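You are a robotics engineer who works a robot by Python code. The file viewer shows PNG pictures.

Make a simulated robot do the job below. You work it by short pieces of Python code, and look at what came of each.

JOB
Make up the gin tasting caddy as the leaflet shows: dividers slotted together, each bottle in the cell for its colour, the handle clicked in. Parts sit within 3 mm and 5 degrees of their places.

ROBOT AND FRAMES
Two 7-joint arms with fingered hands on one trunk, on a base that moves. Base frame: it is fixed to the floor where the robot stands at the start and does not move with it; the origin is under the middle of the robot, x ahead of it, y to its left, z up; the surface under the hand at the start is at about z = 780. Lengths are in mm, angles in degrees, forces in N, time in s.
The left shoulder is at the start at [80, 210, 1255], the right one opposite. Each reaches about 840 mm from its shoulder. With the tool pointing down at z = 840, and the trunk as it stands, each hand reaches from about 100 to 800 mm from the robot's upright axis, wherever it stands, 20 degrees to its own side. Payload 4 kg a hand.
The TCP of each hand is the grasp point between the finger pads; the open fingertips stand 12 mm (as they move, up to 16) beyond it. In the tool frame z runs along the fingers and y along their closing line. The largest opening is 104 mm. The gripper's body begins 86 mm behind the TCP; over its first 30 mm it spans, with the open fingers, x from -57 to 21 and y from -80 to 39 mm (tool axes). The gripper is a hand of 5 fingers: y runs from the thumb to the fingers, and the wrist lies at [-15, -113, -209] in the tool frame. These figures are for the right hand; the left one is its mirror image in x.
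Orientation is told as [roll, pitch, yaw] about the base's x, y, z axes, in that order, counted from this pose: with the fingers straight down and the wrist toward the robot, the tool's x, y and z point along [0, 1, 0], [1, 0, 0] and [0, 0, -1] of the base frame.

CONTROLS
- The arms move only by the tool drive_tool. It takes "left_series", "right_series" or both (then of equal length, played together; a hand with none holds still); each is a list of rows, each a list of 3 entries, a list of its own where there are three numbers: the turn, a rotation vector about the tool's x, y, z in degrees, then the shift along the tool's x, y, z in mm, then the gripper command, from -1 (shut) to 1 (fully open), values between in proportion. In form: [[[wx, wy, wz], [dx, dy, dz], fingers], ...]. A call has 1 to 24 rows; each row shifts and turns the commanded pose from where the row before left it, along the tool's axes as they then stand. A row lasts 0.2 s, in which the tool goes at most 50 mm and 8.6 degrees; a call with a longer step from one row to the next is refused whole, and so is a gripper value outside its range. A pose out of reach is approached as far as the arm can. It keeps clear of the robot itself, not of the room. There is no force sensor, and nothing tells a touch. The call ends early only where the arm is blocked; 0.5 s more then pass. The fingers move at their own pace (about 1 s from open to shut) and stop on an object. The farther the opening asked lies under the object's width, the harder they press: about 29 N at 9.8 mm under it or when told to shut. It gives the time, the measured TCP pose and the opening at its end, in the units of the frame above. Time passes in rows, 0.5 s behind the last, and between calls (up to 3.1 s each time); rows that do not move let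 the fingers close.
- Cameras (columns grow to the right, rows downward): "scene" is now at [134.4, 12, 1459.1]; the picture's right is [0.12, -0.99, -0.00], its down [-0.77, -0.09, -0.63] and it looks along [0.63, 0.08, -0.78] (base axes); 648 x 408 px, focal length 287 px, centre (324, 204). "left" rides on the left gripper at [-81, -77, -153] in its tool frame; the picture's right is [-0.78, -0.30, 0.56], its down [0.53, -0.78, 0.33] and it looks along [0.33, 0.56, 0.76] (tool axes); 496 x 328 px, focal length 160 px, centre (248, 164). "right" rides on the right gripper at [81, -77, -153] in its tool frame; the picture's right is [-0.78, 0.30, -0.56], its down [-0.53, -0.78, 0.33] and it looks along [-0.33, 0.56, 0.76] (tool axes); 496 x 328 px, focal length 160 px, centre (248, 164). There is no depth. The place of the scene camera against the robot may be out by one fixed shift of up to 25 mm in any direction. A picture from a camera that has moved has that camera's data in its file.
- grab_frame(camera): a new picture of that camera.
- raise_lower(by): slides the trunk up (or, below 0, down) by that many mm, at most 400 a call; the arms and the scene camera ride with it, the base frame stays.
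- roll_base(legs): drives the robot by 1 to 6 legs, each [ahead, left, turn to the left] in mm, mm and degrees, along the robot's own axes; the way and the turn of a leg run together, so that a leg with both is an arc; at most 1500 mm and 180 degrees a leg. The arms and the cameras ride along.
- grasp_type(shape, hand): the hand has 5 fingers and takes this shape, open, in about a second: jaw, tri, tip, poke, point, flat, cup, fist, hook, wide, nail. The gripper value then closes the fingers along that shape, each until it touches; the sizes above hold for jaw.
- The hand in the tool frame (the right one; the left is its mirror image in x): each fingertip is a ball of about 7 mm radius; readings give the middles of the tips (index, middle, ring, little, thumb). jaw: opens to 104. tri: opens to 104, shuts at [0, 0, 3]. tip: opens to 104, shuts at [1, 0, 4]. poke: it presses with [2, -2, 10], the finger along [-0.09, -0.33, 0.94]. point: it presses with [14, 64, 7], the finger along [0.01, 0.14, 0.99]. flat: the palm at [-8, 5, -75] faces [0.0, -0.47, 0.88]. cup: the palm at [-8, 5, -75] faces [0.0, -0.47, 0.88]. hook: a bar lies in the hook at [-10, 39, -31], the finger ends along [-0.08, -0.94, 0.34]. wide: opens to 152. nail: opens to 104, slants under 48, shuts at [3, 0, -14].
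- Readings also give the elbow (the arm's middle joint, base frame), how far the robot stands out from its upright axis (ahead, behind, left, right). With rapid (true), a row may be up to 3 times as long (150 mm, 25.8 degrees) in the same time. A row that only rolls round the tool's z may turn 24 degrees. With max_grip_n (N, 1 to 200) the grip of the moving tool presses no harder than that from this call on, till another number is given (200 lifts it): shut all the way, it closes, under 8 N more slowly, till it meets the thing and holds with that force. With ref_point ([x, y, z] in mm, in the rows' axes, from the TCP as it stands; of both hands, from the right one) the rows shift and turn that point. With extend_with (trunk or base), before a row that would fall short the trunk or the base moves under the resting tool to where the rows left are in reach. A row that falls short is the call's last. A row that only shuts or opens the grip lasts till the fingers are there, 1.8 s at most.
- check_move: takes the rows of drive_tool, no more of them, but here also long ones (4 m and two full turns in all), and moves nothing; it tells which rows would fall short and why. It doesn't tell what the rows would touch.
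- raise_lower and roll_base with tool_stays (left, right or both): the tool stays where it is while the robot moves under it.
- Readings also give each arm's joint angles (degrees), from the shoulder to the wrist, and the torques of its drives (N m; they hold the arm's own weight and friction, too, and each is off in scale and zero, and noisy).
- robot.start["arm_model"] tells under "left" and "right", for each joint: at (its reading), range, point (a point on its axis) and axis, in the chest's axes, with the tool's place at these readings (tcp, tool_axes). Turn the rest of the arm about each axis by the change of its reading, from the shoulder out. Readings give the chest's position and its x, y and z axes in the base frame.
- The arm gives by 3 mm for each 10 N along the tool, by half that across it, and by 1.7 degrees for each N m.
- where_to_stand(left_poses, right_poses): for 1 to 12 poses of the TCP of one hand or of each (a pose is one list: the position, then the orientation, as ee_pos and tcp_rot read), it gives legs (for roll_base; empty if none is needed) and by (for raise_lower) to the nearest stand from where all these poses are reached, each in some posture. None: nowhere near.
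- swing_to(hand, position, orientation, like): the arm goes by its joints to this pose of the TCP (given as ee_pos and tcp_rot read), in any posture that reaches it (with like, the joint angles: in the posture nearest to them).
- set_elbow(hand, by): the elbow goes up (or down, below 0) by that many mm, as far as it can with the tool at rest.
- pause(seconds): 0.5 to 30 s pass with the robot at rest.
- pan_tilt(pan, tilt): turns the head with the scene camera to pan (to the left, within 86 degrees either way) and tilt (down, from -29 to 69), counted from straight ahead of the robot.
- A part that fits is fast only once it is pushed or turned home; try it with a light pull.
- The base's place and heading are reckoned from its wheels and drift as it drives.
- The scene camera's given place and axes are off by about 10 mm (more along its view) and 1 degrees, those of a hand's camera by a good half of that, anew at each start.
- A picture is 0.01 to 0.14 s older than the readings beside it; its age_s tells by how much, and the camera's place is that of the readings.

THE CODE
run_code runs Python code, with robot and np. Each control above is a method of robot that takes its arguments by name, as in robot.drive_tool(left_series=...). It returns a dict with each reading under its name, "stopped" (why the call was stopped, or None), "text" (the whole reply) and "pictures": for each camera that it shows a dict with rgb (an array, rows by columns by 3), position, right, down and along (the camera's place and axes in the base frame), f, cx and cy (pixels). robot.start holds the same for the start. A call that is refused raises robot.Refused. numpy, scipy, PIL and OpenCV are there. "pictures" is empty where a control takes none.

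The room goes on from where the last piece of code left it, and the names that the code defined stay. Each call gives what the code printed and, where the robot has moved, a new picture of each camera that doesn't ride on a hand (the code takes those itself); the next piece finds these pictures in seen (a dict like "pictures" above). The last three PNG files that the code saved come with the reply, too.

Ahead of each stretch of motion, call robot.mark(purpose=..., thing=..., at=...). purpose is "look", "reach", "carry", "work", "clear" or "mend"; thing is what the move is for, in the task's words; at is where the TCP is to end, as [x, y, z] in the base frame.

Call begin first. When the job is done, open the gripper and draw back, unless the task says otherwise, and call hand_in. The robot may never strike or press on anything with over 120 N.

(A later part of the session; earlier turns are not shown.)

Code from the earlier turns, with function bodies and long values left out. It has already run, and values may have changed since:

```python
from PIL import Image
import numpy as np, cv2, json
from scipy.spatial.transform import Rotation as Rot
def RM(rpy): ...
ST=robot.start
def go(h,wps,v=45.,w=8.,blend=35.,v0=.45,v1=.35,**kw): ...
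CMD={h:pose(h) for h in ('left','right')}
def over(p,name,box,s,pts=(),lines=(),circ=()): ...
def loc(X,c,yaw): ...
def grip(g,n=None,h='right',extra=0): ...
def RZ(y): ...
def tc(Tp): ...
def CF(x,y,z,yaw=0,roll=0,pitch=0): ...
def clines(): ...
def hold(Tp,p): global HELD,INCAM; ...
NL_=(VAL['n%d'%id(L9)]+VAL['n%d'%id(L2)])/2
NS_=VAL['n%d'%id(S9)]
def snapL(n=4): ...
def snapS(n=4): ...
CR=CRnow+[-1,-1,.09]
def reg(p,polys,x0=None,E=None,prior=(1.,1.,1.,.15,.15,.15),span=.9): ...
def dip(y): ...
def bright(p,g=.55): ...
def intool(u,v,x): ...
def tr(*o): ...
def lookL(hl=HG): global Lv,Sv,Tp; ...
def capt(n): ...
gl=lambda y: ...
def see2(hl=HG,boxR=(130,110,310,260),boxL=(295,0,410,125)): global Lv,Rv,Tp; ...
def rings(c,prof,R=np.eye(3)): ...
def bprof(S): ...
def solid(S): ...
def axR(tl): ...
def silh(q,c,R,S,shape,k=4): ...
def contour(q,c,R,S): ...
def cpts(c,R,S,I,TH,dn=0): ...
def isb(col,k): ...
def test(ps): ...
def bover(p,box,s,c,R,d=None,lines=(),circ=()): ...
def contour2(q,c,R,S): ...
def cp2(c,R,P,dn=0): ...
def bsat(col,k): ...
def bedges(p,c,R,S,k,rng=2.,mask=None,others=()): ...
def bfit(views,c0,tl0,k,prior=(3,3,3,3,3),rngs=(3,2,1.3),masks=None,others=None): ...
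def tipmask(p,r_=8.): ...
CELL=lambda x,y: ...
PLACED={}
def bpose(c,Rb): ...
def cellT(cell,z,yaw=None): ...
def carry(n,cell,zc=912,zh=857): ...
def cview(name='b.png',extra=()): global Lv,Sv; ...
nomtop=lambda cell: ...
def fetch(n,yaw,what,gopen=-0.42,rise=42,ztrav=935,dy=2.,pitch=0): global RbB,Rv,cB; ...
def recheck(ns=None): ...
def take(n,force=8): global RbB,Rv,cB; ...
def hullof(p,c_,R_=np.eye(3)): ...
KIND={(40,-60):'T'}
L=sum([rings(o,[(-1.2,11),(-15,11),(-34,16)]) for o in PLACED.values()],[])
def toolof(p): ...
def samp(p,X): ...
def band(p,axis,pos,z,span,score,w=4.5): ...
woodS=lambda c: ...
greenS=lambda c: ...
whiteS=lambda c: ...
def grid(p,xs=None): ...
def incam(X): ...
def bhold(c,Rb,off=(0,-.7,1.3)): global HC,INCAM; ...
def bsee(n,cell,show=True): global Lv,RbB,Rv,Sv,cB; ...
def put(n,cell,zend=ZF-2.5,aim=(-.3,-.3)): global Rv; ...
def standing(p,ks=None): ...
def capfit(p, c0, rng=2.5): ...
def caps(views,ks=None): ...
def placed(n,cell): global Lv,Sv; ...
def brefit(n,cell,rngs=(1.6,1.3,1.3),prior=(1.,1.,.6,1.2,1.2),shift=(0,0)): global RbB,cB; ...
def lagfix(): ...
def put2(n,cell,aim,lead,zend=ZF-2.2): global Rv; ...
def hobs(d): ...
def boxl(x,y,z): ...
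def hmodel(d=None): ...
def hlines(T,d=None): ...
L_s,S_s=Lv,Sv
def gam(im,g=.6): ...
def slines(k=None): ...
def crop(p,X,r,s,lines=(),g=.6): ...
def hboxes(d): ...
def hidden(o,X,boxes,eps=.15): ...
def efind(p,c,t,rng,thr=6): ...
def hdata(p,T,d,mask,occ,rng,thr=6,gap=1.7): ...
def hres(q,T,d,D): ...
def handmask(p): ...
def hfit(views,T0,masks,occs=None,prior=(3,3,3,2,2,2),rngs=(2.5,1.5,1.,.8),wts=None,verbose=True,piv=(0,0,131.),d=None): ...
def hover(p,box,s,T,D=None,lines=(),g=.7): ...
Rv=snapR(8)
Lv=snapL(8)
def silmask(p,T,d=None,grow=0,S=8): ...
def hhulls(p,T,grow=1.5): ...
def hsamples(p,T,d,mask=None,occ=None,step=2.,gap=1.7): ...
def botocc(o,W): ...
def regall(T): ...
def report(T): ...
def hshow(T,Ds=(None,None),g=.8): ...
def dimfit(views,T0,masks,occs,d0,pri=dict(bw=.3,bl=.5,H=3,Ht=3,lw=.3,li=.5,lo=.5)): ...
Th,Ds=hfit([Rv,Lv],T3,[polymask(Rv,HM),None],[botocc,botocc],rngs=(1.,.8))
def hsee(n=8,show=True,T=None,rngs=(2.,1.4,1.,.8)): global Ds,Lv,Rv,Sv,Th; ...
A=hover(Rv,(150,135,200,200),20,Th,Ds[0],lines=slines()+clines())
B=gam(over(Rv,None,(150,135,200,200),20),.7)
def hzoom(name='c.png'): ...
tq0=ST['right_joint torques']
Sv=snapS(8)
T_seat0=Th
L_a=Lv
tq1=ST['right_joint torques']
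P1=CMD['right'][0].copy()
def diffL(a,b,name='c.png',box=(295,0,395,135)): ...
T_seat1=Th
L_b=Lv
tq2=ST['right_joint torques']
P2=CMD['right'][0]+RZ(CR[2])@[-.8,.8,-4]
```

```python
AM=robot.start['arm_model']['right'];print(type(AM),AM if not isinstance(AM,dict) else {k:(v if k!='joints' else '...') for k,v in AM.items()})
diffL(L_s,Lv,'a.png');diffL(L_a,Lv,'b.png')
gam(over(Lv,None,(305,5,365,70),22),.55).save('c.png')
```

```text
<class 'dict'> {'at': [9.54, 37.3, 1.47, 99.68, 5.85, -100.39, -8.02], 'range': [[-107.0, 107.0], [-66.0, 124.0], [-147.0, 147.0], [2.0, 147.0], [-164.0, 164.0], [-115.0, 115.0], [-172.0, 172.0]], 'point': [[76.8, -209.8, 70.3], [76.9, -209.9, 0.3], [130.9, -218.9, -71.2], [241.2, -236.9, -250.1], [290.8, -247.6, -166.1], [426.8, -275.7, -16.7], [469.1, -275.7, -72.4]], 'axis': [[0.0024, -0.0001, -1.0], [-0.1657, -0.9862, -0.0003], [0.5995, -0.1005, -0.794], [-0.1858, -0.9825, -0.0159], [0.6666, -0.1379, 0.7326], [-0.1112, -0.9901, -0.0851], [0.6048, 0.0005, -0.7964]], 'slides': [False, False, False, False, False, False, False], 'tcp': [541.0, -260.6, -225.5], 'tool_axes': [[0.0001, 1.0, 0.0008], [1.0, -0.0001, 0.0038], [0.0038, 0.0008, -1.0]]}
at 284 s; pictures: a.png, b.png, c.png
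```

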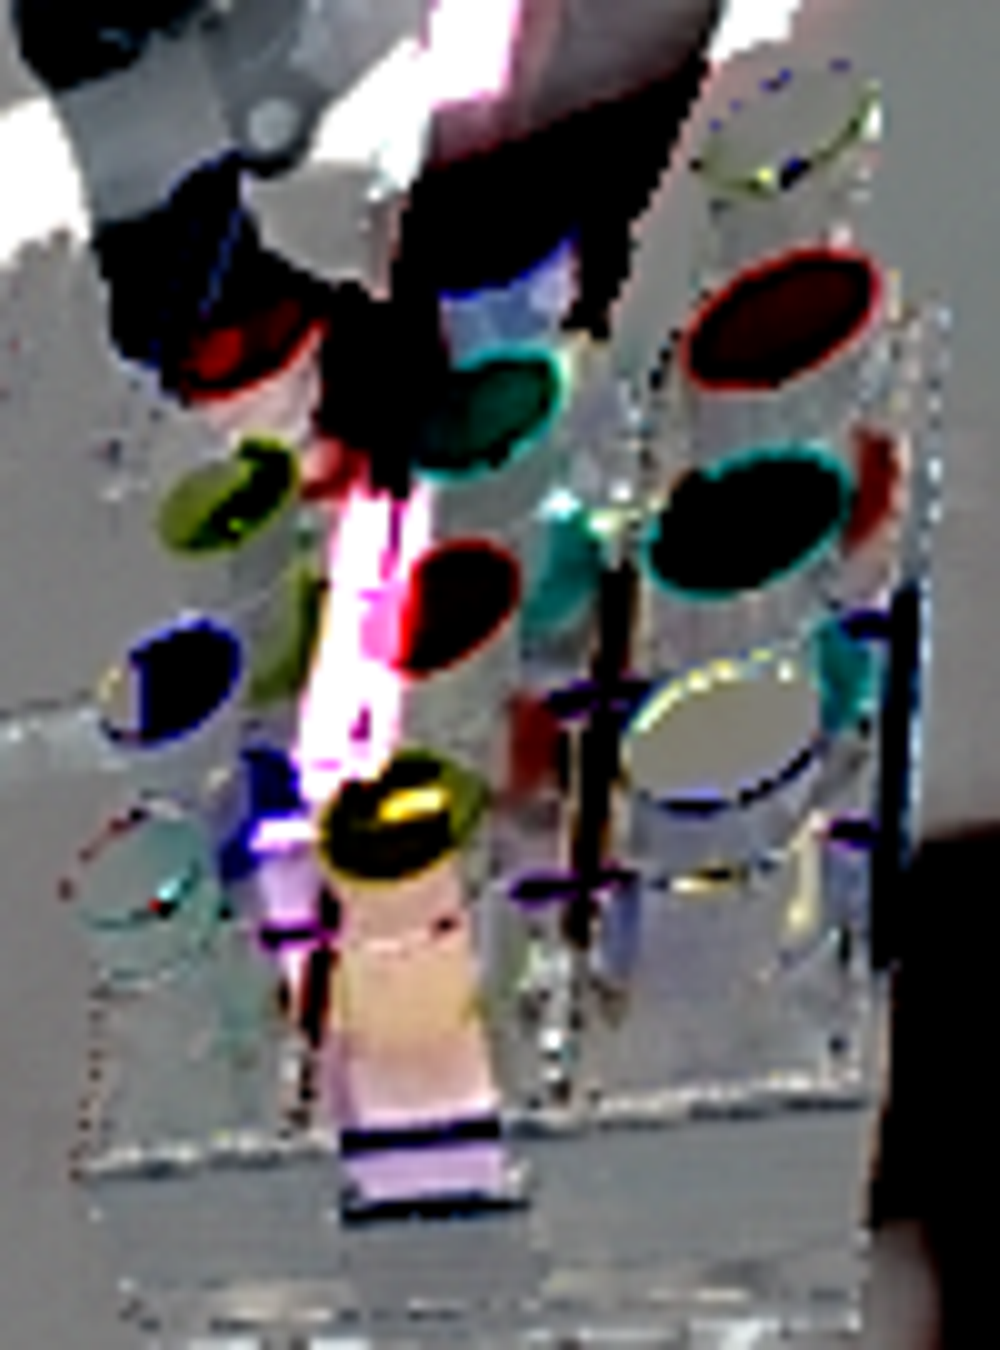

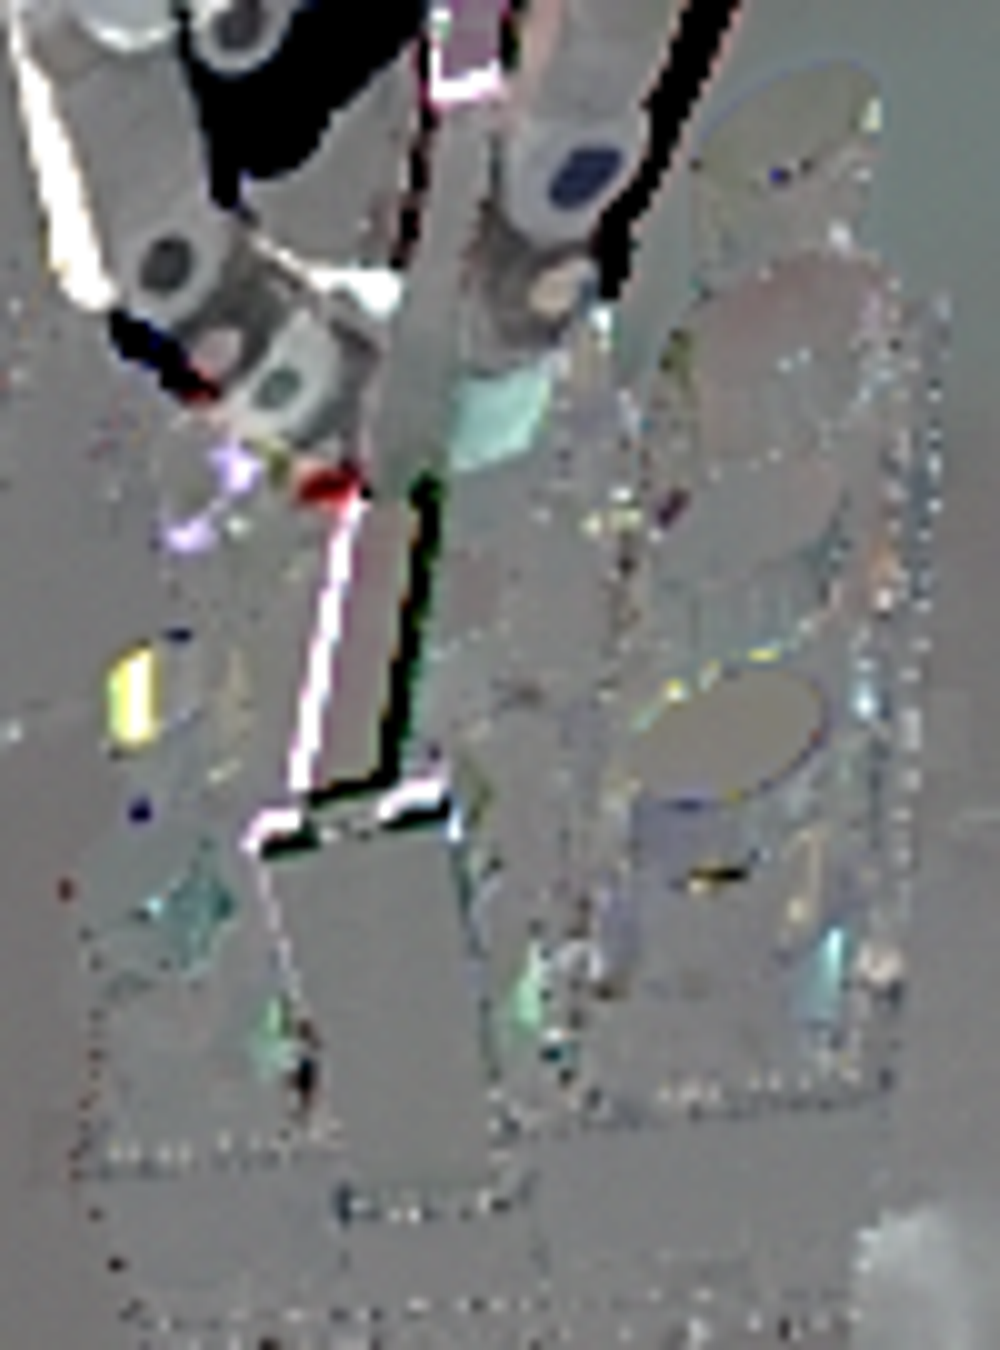

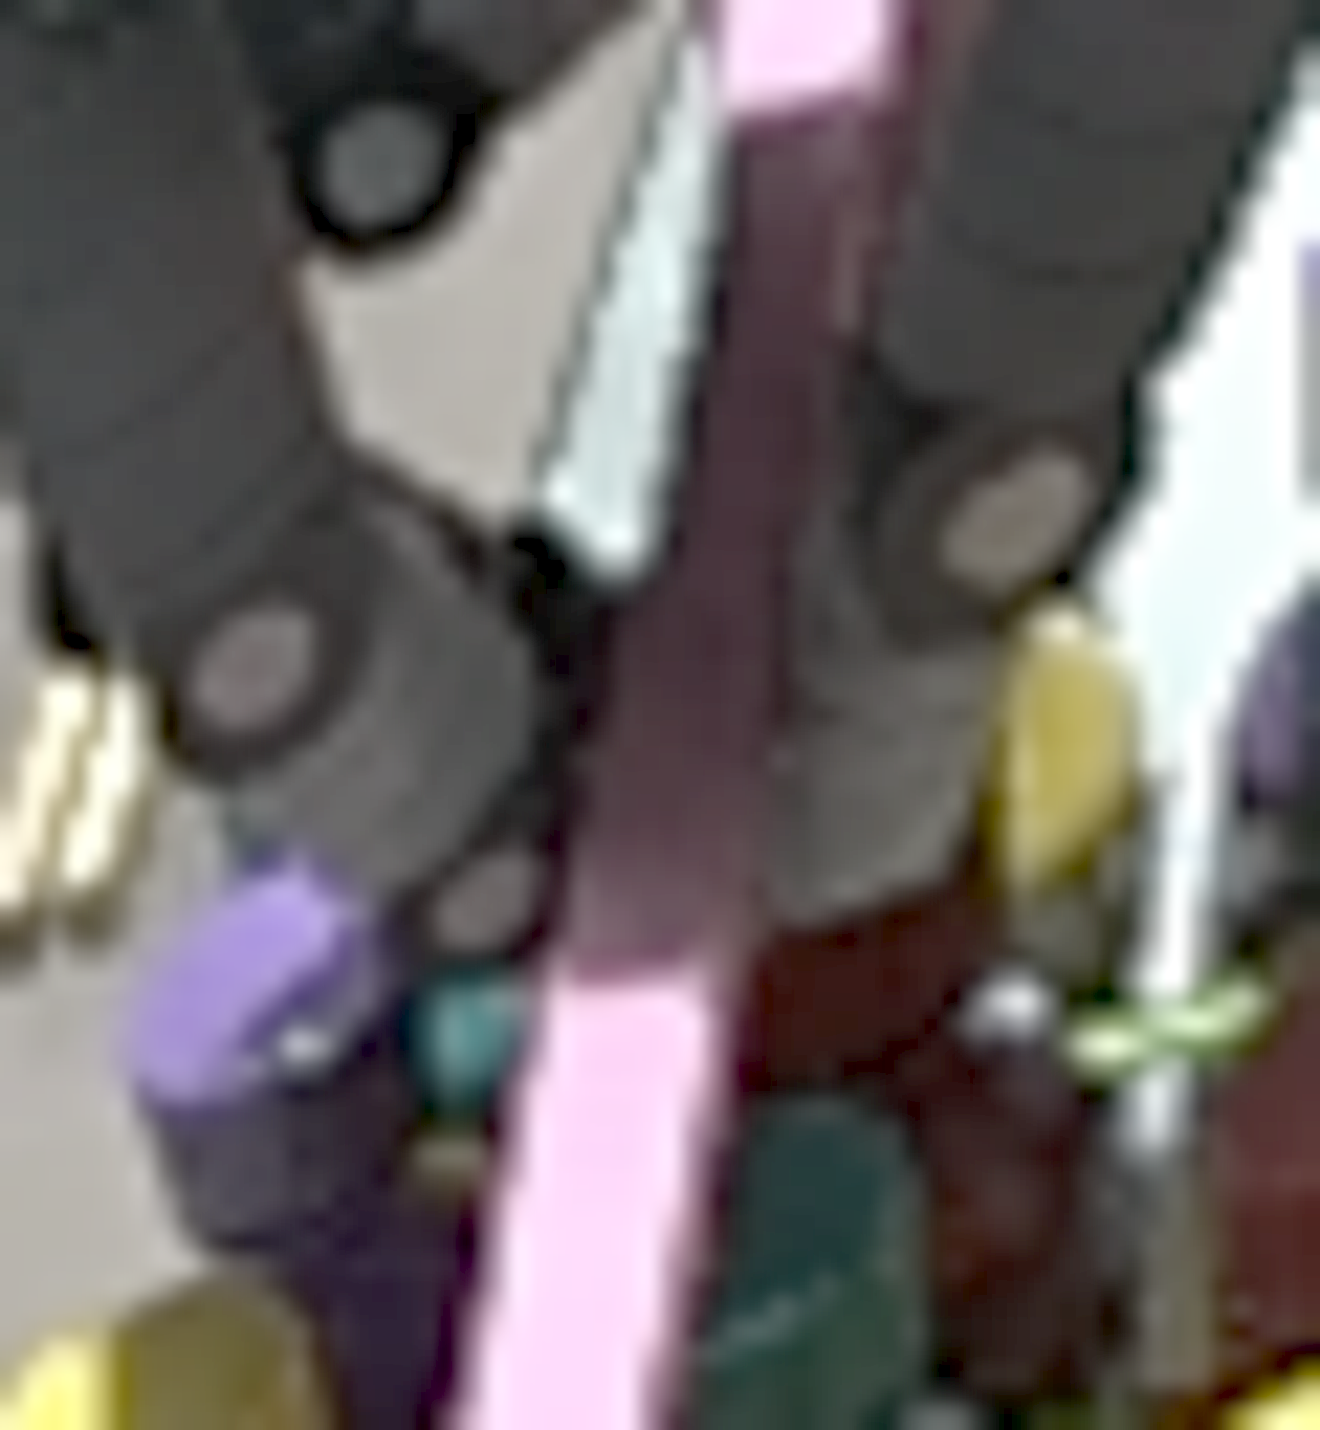

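```python
def jac(q):
    P=np.array(AM['point'],float);A=np.array(AM['axis'],float);t=np.array(AM['tcp'],float)
    for i in range(7):
        R=Rot.from_rotvec(A[i]/np.linalg.norm(A[i])*np.radians(q[i]-AM['at'][i])).as_matrix()
        P[i+1:]=(P[i+1:]-P[i])@R.T+P[i];A[i+1:]=A[i+1:]@R.T;t=(t-P[i])@R.T+P[i]
    return np.cross(A,(t-P)/1000)
J=jac(ST['right_joint angles']);print(J.round(2))
for nm,tq in(('press',tq2),('now',ST['right_joint torques'])):
    for b in(tq0,tq1):
        F=np.linalg.lstsq(J,np.array(tq)-np.array(b),rcond=None)[0];print(nm,'force by the hand (chest axes)',F.round(1),'res',(np.array(tq)-b-J@F).round(1))
```

```text
[[ 0.26 -0.24  0.  ]
 [-0.01  0.34  0.25]
 [ 0.17 -0.24 -0.06]
 [ 0.05  0.01  0.3 ]
 [-0.15  0.16 -0.08]
 [ 0.14  0.17  0.08]
 [ 0.02  0.03  0.01]]
press force by the hand (chest axes) [-0.9  3.4 -9.7] res [ 0.1 -0.3  0.   0.3  0.5  0.2  0. ]
press force by the hand (chest axes) [-0.1  4.1 -8.2] res [ 0.  -0.1  0.1  0.1  0.2  0.1  0. ]
now force by the hand (chest axes) [ 0.7 -3.9 12.1] res [-0.4 -0.8 -0.2  0.5  0.1  0.8  0.1]
now force by the hand (chest axes) [ 1.4 -3.1 13.6] res [-0.5 -0.7 -0.1  0.3 -0.2  0.6  0.1]
at 284 s; pictures: none, as the robot has not moved
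```

```python
T_seat2=Th;p0=CMD['right'][0].copy();pe=np.array([500.,-30,1000])
robot.mark(purpose='clear',thing='handle',at=list(map(float,pe)))
grip(-0.25)
go('right',[(p0+[0,0,72],None,0.0,24),(pe,RM([0,0,22]),1.0,45)],blend=24,w=6)
Lv=snapL(12);Sv=snapS(12);Th=T_seat2
reg(Sv,hhulls(Sv,Th)+[hullof(Sv,o) for o in PLACED.values()],x0=NS_,span=.9);reg(Lv,hhulls(Lv,Th)+[hullof(Lv,o) for o in PLACED.values()],x0=NL_,span=.9)
Th,Ds=hfit([Lv,Sv],Th,[None,None],[botocc,botocc],rngs=(1.4,1.,.8));report(Th)
L=sum([rings(nomtop(k),[(-1,11)]) for k in PLACED],[])
A=over(Lv,None,(285,0,405,135),8,lines=L+clines());B=over(Sv,None,(258,235,378,370),8,lines=L+clines())
Image.fromarray(np.hstack([np.array(A),np.array(B)])).save('a.png')
Image.fromarray(np.hstack([np.array(hover(Lv,(285,0,405,135),8,Th,Ds[0])),np.array(hover(Sv,(258,235,378,370),8,Th,Ds[1]))])).save('b.png')
Image.fromarray(np.uint8(np.clip(128+2*(Sv['rgb'].astype(float)-S_s['rgb']),0,255))).crop((258,235,378,370)).resize((1200,1350),Image.BICUBIC).save('c.png')
PL0=dict(PLACED);caps([Sv,Lv]);PLACED.update(PL0)
```

```text
t 286.0 stopped None | pos [467.3, 229.8, 917.1] rot [-0.6, 0.2, 19.2] open 40.0 | cmd [465.69 230.62 915.42] [-0.67  0.3  19.31] | q [-91.1, 13.9, 31.6, 108.5, -41.4, -99.8, 51.1] chest z 1254.1
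[[9.0, 26.3, 4.9], [-8.5, 27.2, 2.7], [-24.9, -7.2, -57.9], [-37.0, -8.6, -63.5], [-0.4, -28.2, 3.1]]
NOT RUN: right hand would fall short: row 7, 8, 9, 10, 11 (row 7: joint 1, 6 at its end (1 is at the shoulder); short by 11.0 mm and 0.0 degrees; the last pose is in reach with the trunk moved by 100.0 mm; with extend_with the robot looks for a place from which the rows are in reach)
right fingertips at the last pose, as now bent (base frame): [[521.0, -14.0, 995.0], [528.0, -30.0, 996.0], [503.0, -58.0, 1056.0], [506.0, -69.0, 1062.0], [474.0, -42.0, 996.0]]
Traceback (most recent call last):
  File "code146", line 4, in <module>
    go('right',[(p0+[0,0,72],None,0.0,24),(pe,RM([0,0,22]),1.0,45)],blend=24,w=6)
    ~~^^^^^^^^^^^^^^^^^^^^^^^^^^^^^^^^^^^^^^^^^^^^^^^^^^^^^^^^^^^^^^^^^^^^^^^^^^^
  File "code8", line 51, in go
    def go(h,wps,v=45.,w=8.,blend=35.,v0=.45,v1=.35,**kw): return play(h,plan(h,wps,v,w,blend,v0,v1),**kw)
                                                                  ~~~~^^^^^^^^^^^^^^^^^^^^^^^^^^^^^^^^^^^^
  File "code8", line 46, in play
    if not ok(c): print('NOT RUN:',c['text']); raise RuntimeError('reach')
                                               ^^^^^^^^^^^^^^^^^^^^^^^^^^^
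RuntimeError: reach
at 286 s; pictures: scene
```

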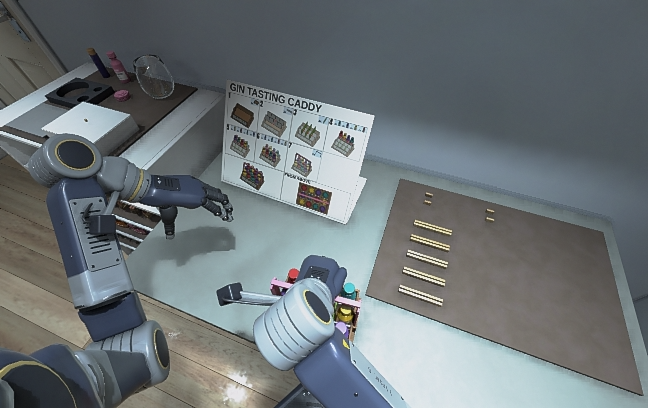

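```python
pe=np.array([680.,0,985])
robot.mark(purpose='clear',thing='handle',at=list(map(float,pe)))
go('right',[(p0+[0,0,66],None,0.0,24),(pe,RM([0,0,12]),1.0,45)],blend=22,w=6)
Lv=snapL(12);Sv=snapS(12);Th=T_seat2
reg(Sv,hhulls(Sv,Th)+[hullof(Sv,o) for o in PLACED.values()],x0=NS_,span=.9);reg(Lv,hhulls(Lv,Th)+[hullof(Lv,o) for o in PLACED.values()],x0=NL_,span=.9)
Th,Ds=hfit([Lv,Sv],Th,[None,None],[botocc,botocc],rngs=(1.4,1.,.8));report(Th)
L=sum([rings(nomtop(k),[(-1,11)]) for k in PLACED],[])
A=over(Lv,None,(285,0,405,135),8,lines=L+clines());B=over(Sv,None,(258,235,378,370),8,lines=L+clines())
Image.fromarray(np.hstack([np.array(A),np.array(B)])).save('a.png')
Image.fromarray(np.hstack([np.array(hover(Lv,(285,0,405,135),8,Th,Ds[0])),np.array(hover(Sv,(258,235,378,370),8,Th,Ds[1]))])).save('b.png')
Image.fromarray(np.uint8(np.clip(128+2*(Sv['rgb'].astype(float)-S_s['rgb']),0,255))).crop((258,235,378,370)).resize((1200,1350),Image.BICUBIC).save('c.png')
PL0=dict(PLACED);caps([Sv,Lv]);PLACED.update(PL0)
```

```text
t 289.4 stopped None | pos [678.7, -2.6, 985.1] rot [0.2, -0.3, 11.9] open 103.2 | cmd [680.   0. 985.] [ 0.  0. 12.] | q [-45.8, 19.2, 59.3, 128.0, -14.4, -99.1, -10.7] chest z 1254.5
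reg [0.21, 0.25, -0.01, -0.07, 0.06, -0.02] [(4, -0.01), (3, 0.18), (2, -0.04), (3, -0.06), (8, -0.01), (4, -0.42)]
reg [0.01, -0.08, 0.35, 0.03, 0.0, 0.02] [(2, -0.25), (2, 0.24), (1, 0.19), (3, -0.1), (1, 0.09), (40, -0.01), (4, -0.06)]
hfit dx [-0.34  0.79  0.56 -0.39 -0.18 -0.21] n [92, 83] med [0.17, 0.12] sd [0.12 0.16 0.36 0.16 0.14 0.06]
handle in crate ([0.3, 0.33, 793.55], [0.05, -0.0, -0.24]) | feet L [  0.66  85.83 793.63] R [ -0.06 -85.17 793.47] bar [  0.29   0.2  925.55]
   T (40, -60) [-0.  -0.1] r10.9 | [-0.3  0.1] r11.1
   P (40, -20) [-0.9 -2.2] r10.9 | [-1.  -1.8] r10.9
   Y (40, 20) [ 1.8 -0.6] r10.9 | [ 2.4 -0.8] r11.2
   R (40, 60) [ 0.3 -1.5] r11.1 | [ 0.4 -0.9] r10.8
   Y (0, -60) [ 1.3 -0.9] r6.2 | [0.  0.2] r6.0
   R (0, -20) [1.  2.1] r6.5 | [-0.   0.1] r6.1
   T (0, 20) [1.8 4.1] r6.2 | [-0.1  0.1] r6.0
   P (0, 60) [1.5 3.6] r6.5 | [4.1 2.4] r10.7
   P (-40, -60) [ 0.8 -0.5] r10.4 | [ 1.6 -0.1] r10.9
   T (-40, -20) [-1.1  0.7] r10.6 | [-0.9  1.2] r11.0
   R (-40, 20) [ 0.5 -0.6] r10.9 | [ 0.7 -0.3] r11.0
   Y (-40, 60) [ 0.4 -2. ] r11.1 | [ 0.6 -1.9] r11.0
at 289 s; pictures: scene, a.png, b.png, c.png
```

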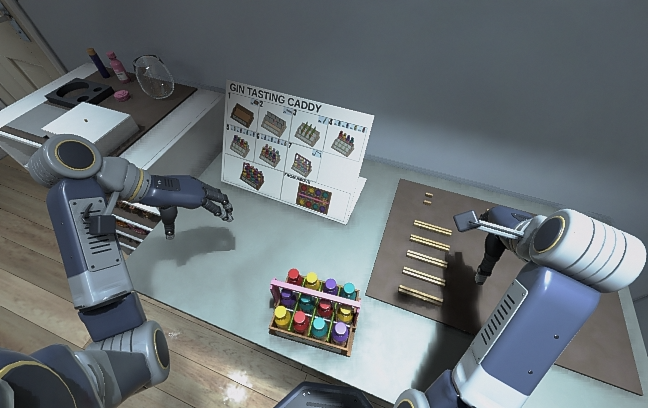

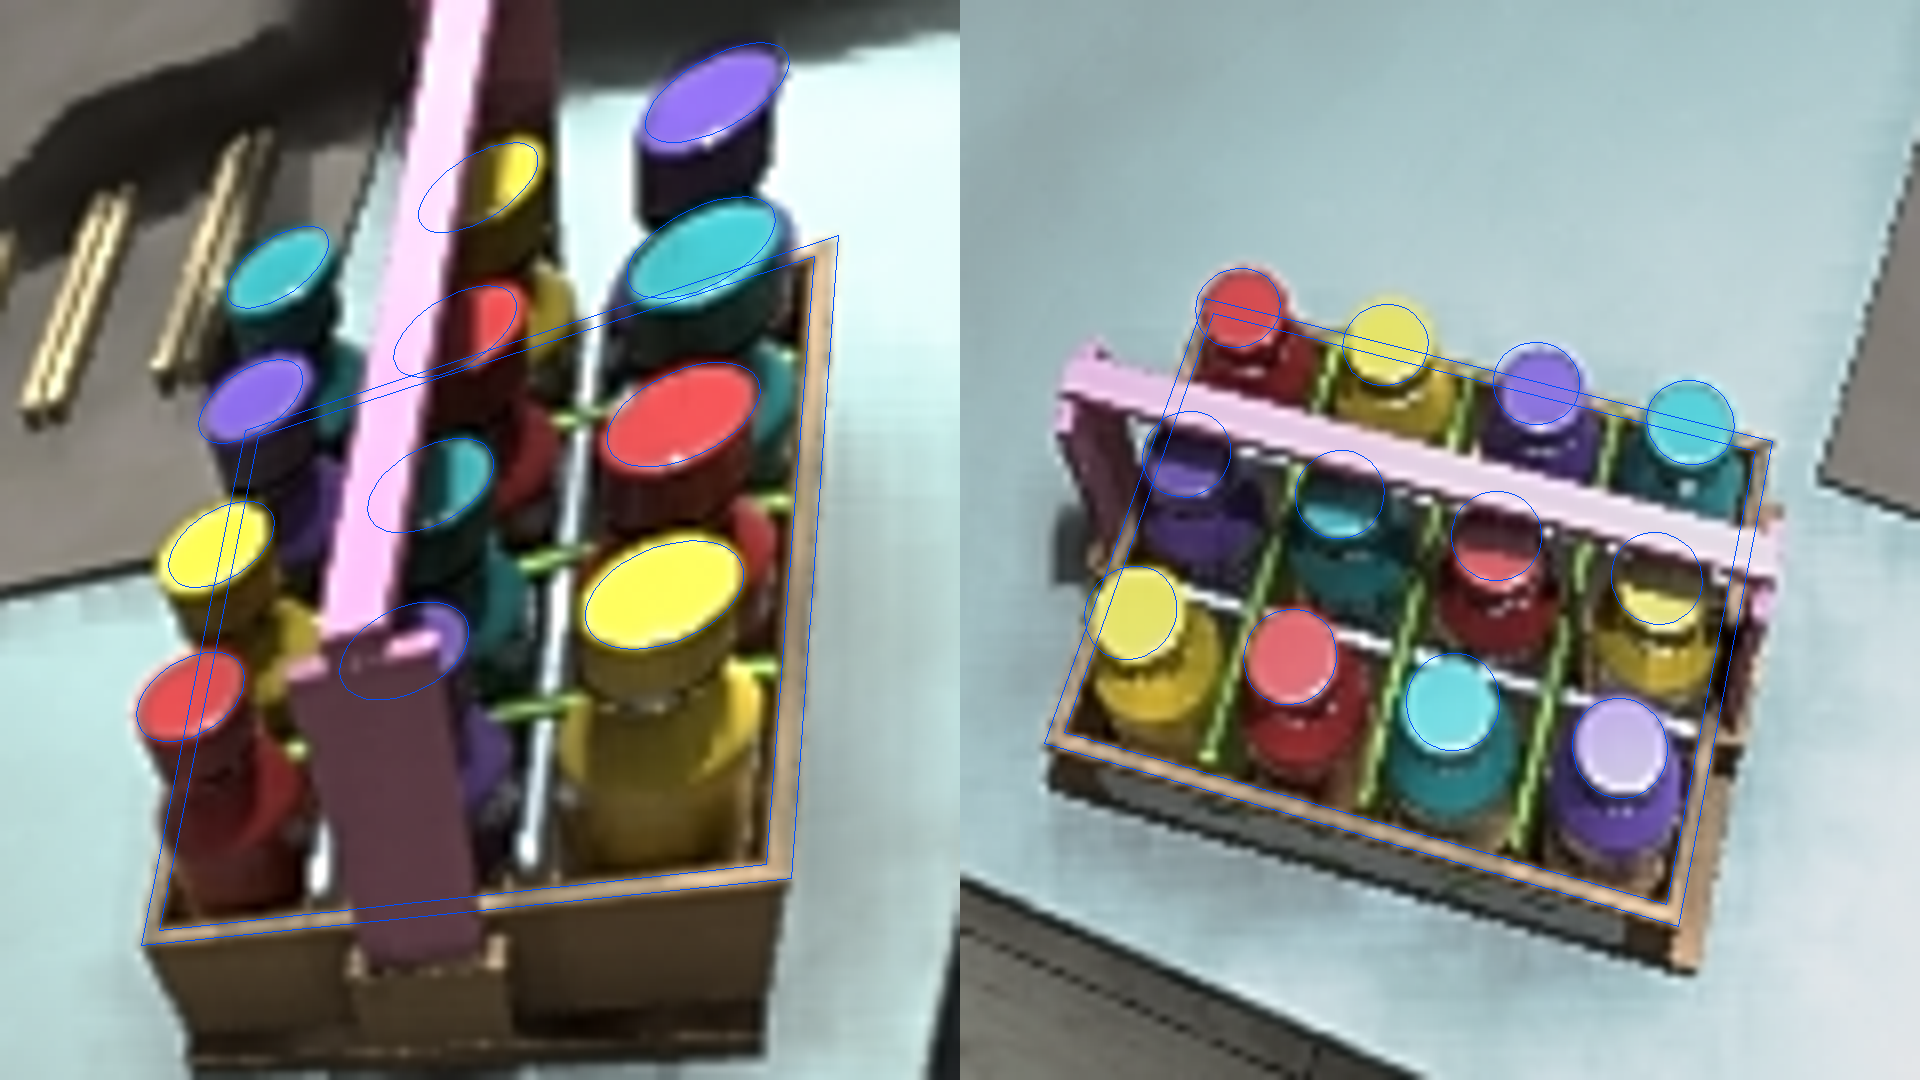

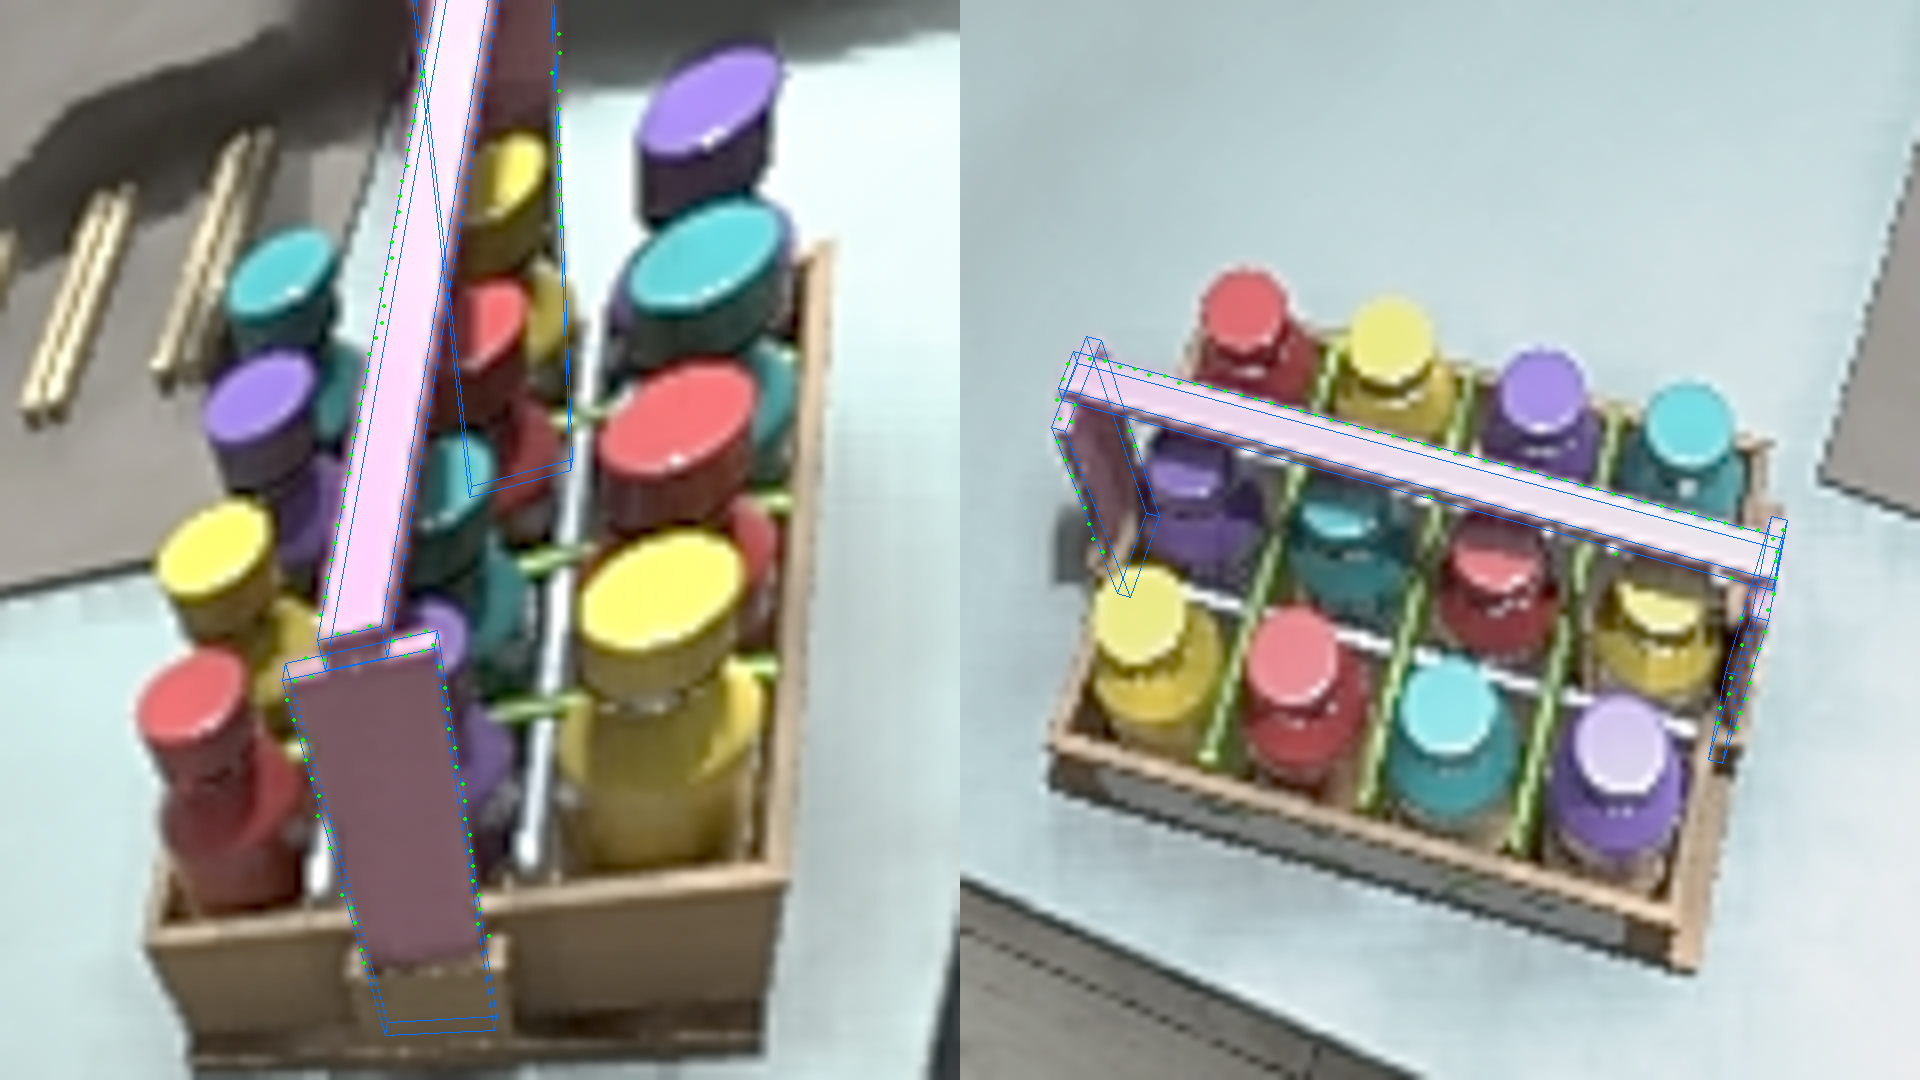

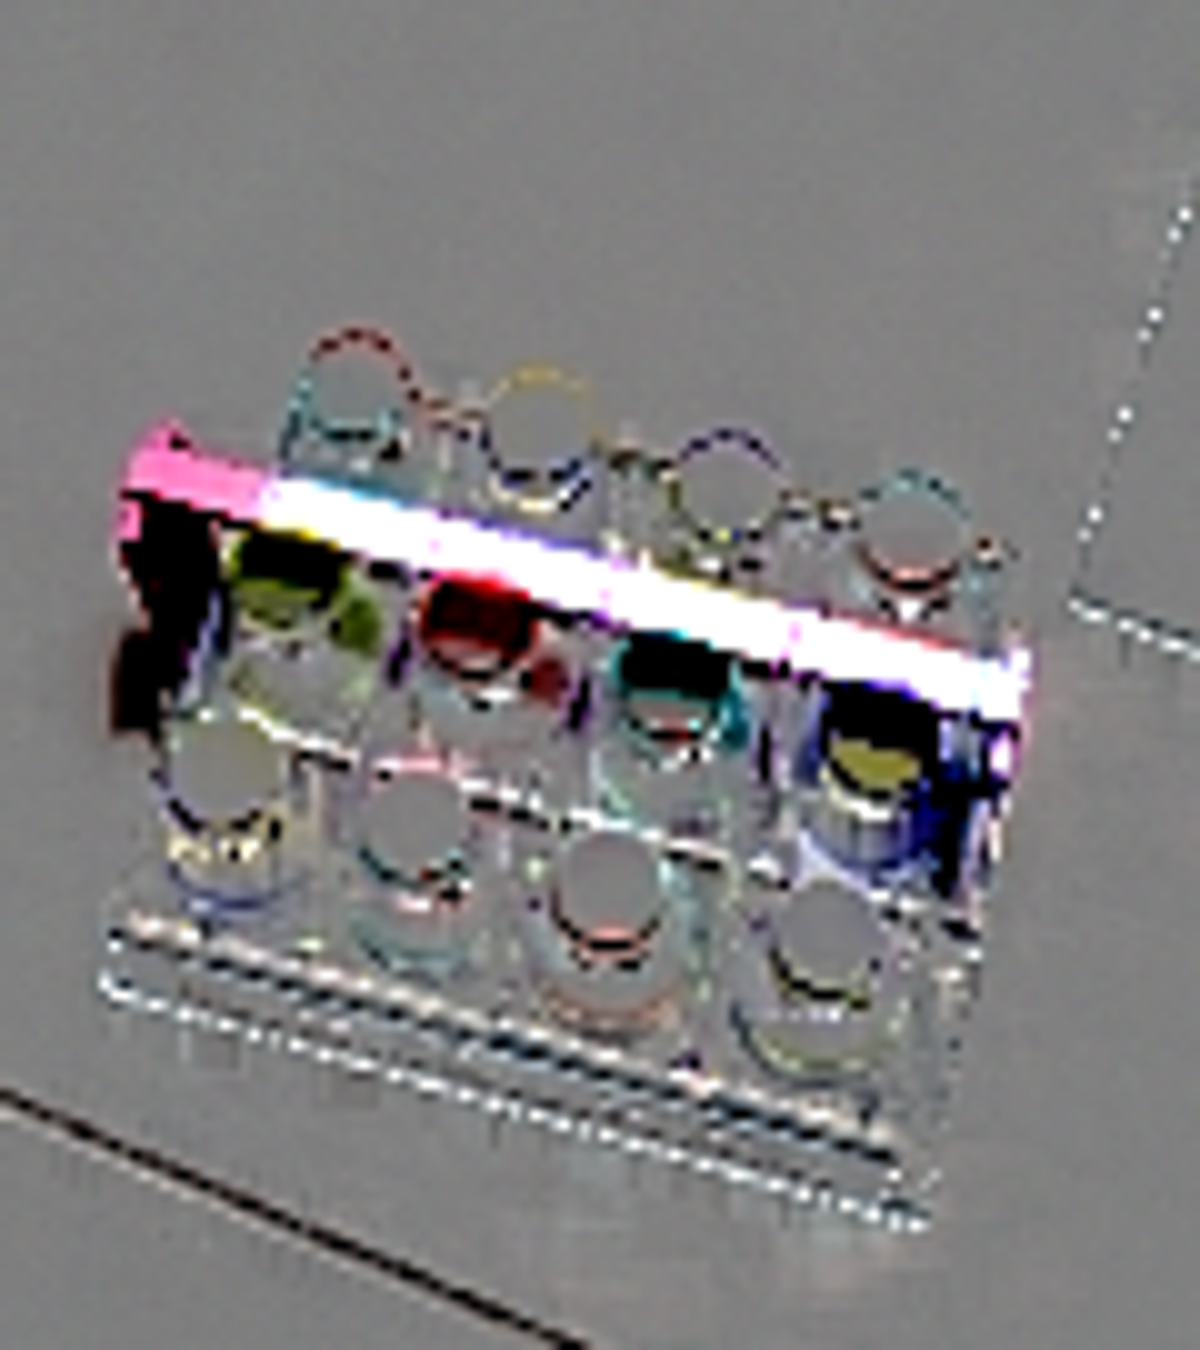

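```python
L=sum([rings(o,[(-1,11)]) for o in PLACED.values()],[])
A=gam(over(Lv,None,(315,10,365,95),16,lines=L),.6);B=gam(over(Sv,None,(270,275,365,335),11,lines=L),.6)
W=Image.new('RGB',(1850,1360));W.paste(A,(0,0));W.paste(B,(805,0));W.paste(gam(over(Sv,None,(270,275,365,335),11),.6),(805,680));W.save('a.png')
A=over(Sv,None,(280,165,350,225),14);B=over(Sv,None,(258,255,378,365),7.63)
W=Image.new('RGB',(1900,840));W.paste(A,(0,0));W.paste(B,(982,0));W.save('b.png')
try: grid(Sv)
except Exception as e: print(e)
for k,o in PLACED.items(): print(KIND[k],k,round(float(np.linalg.norm(loc(o,CR,CR[2])[:2]-CELL(*k))),1),end='; ')
```

```text
ends [-0.9, -4.4] greens [-0.3, -0.4, 0.3] sides [-1.3, 0.1] whites [4.3, -0.2]
T (40, -60) 0.3; P (40, -20) 2.2; Y (40, 20) 2.2; R (40, 60) 1.3; Y (0, -60) 2.0; R (0, -20) 1.7; T (0, 20) 1.0; P (0, 60) 0.9; P (-40, -60) 1.1; T (-40, -20) 1.4; R (-40, 20) 0.8; Y (-40, 60) 1.9;
at 289 s; pictures: a.png, b.png
```

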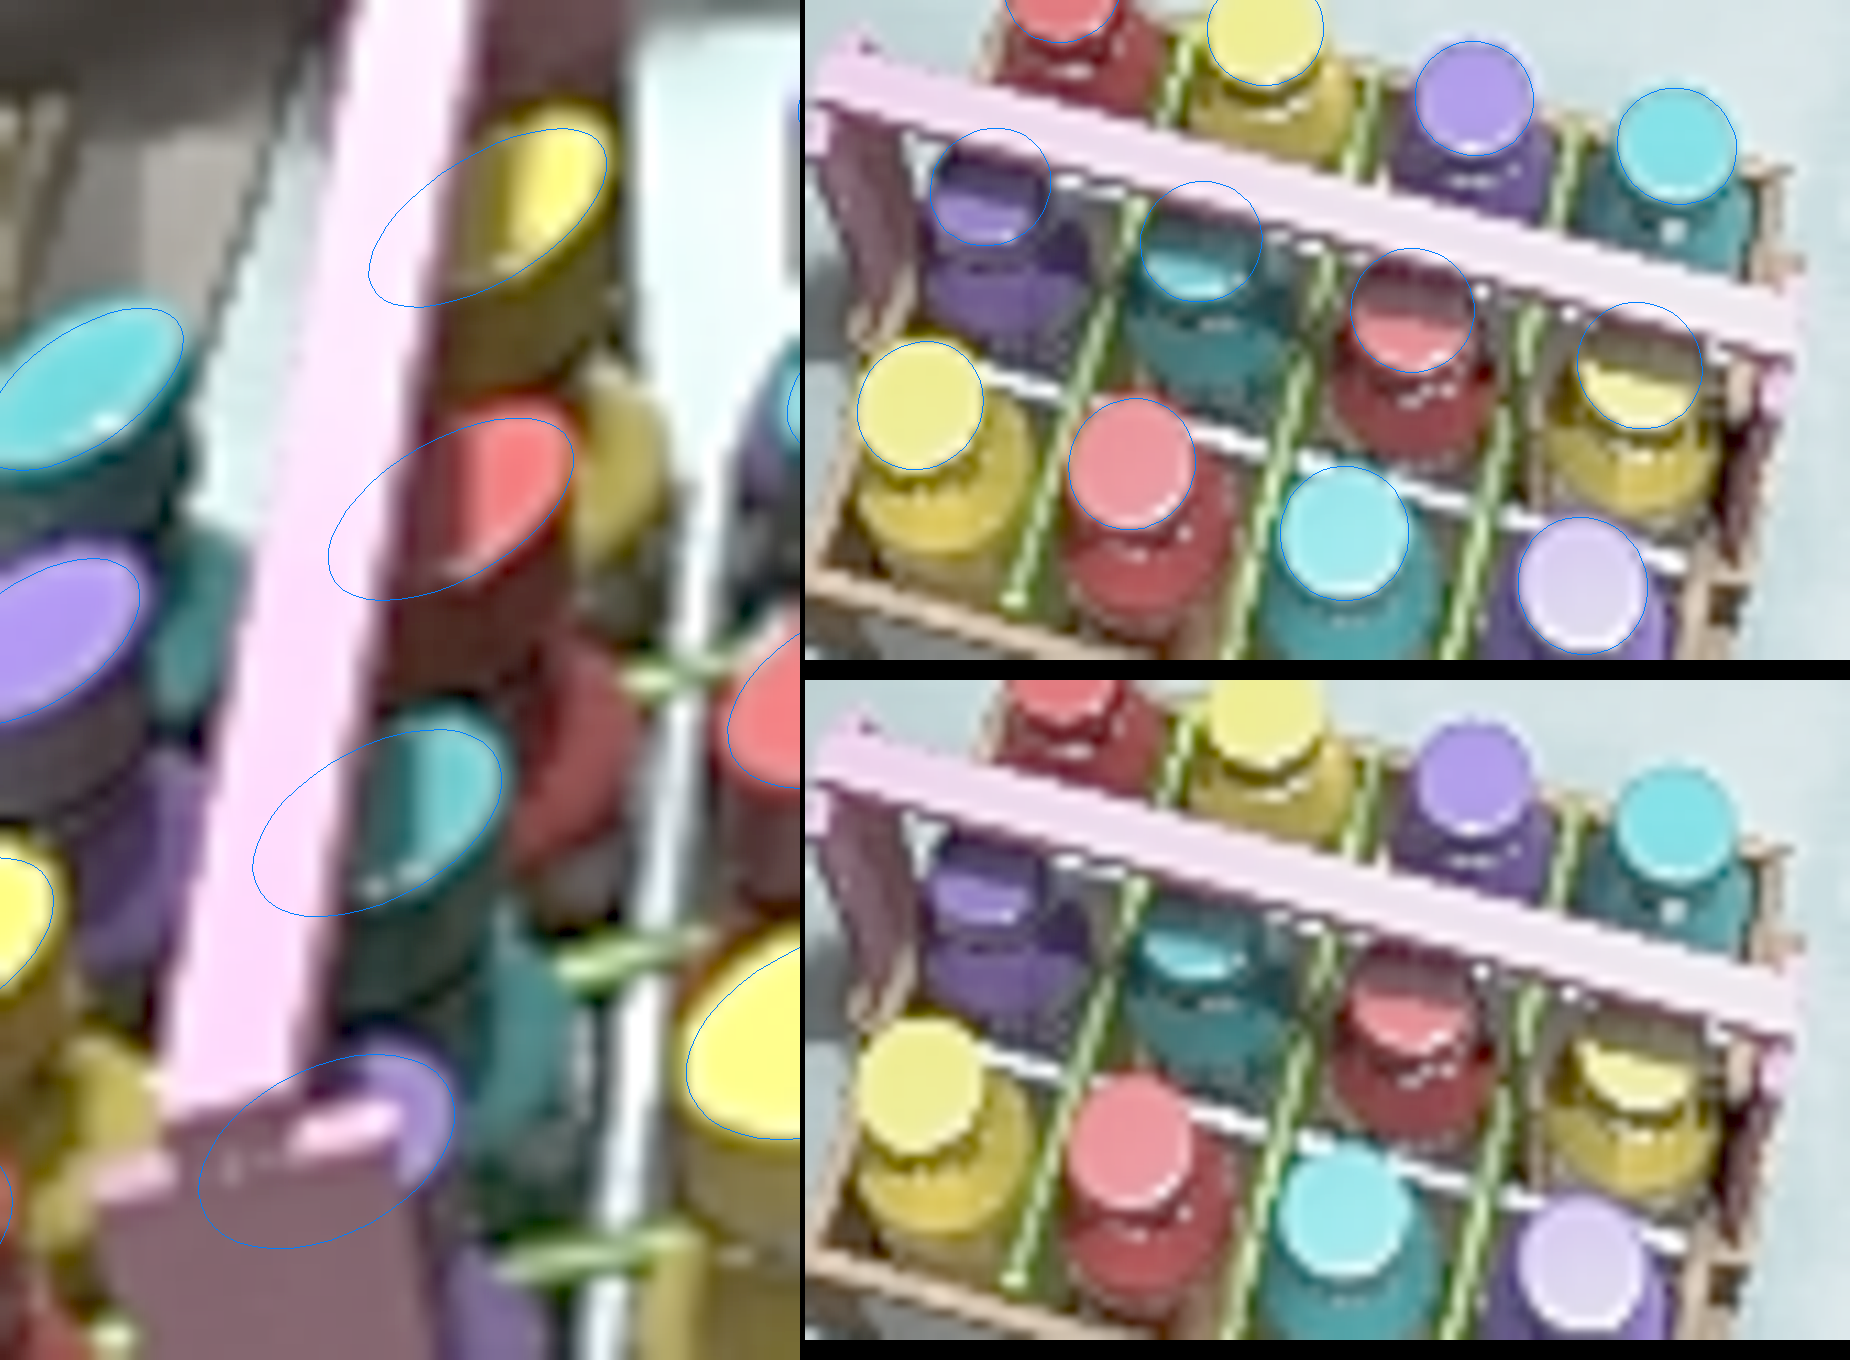

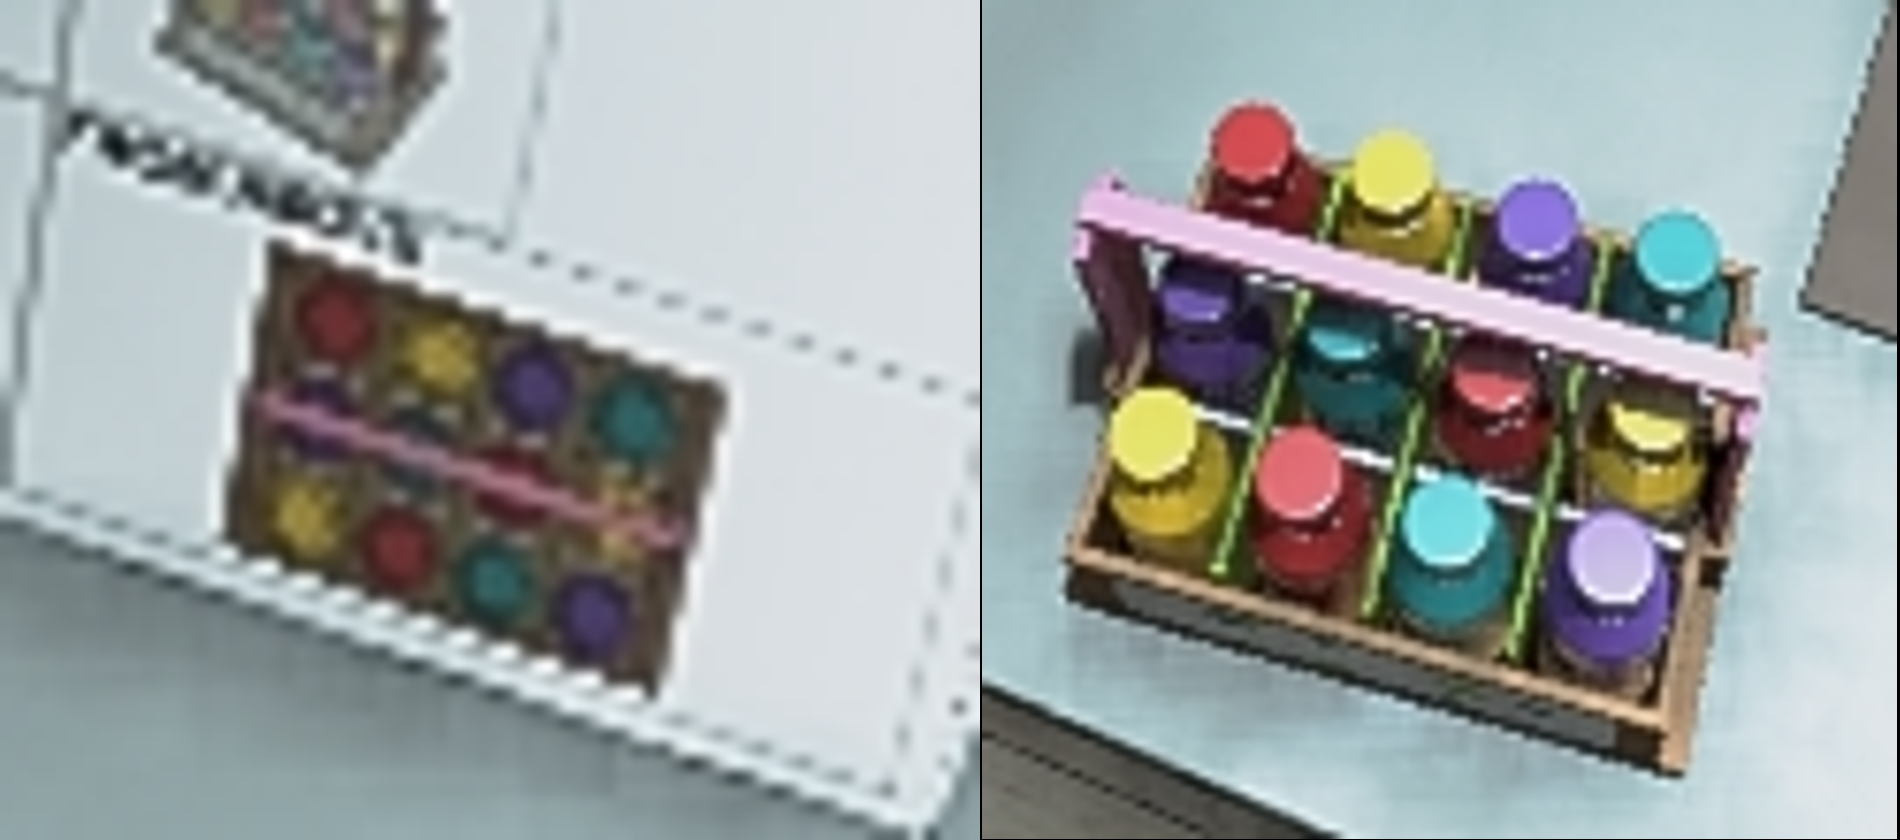

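```python
grid(S_s)
DL=[np.array([CF(x,-78,847.4)[0],CF(x,78,847.4)[0]]) for x in(20,-20)]+[np.array([CF(-58,y,847.4)[0],CF(58,y,847.4)[0]]) for y in(40,0,-40)]
W=Image.new('RGB',(1900,1400));W.paste(gam(over(Sv,None,(275,275,365,335),11.5,lines=DL),.8),(0,0));W.paste(gam(over(S_s,None,(275,275,365,335),11.5,lines=DL),.8),(0,700));W.paste(gam(over(Lv,None,(310,20,390,125),10.5,lines=DL),.8),(1050,0));W.save('a.png')
```

```text
ends [-0.4, -0.5] greens [-0.3, -0.3, 0.2] sides [-1.7, 0.1] whites [-0.2, -0.3]
at 289 s; pictures: a.png
```

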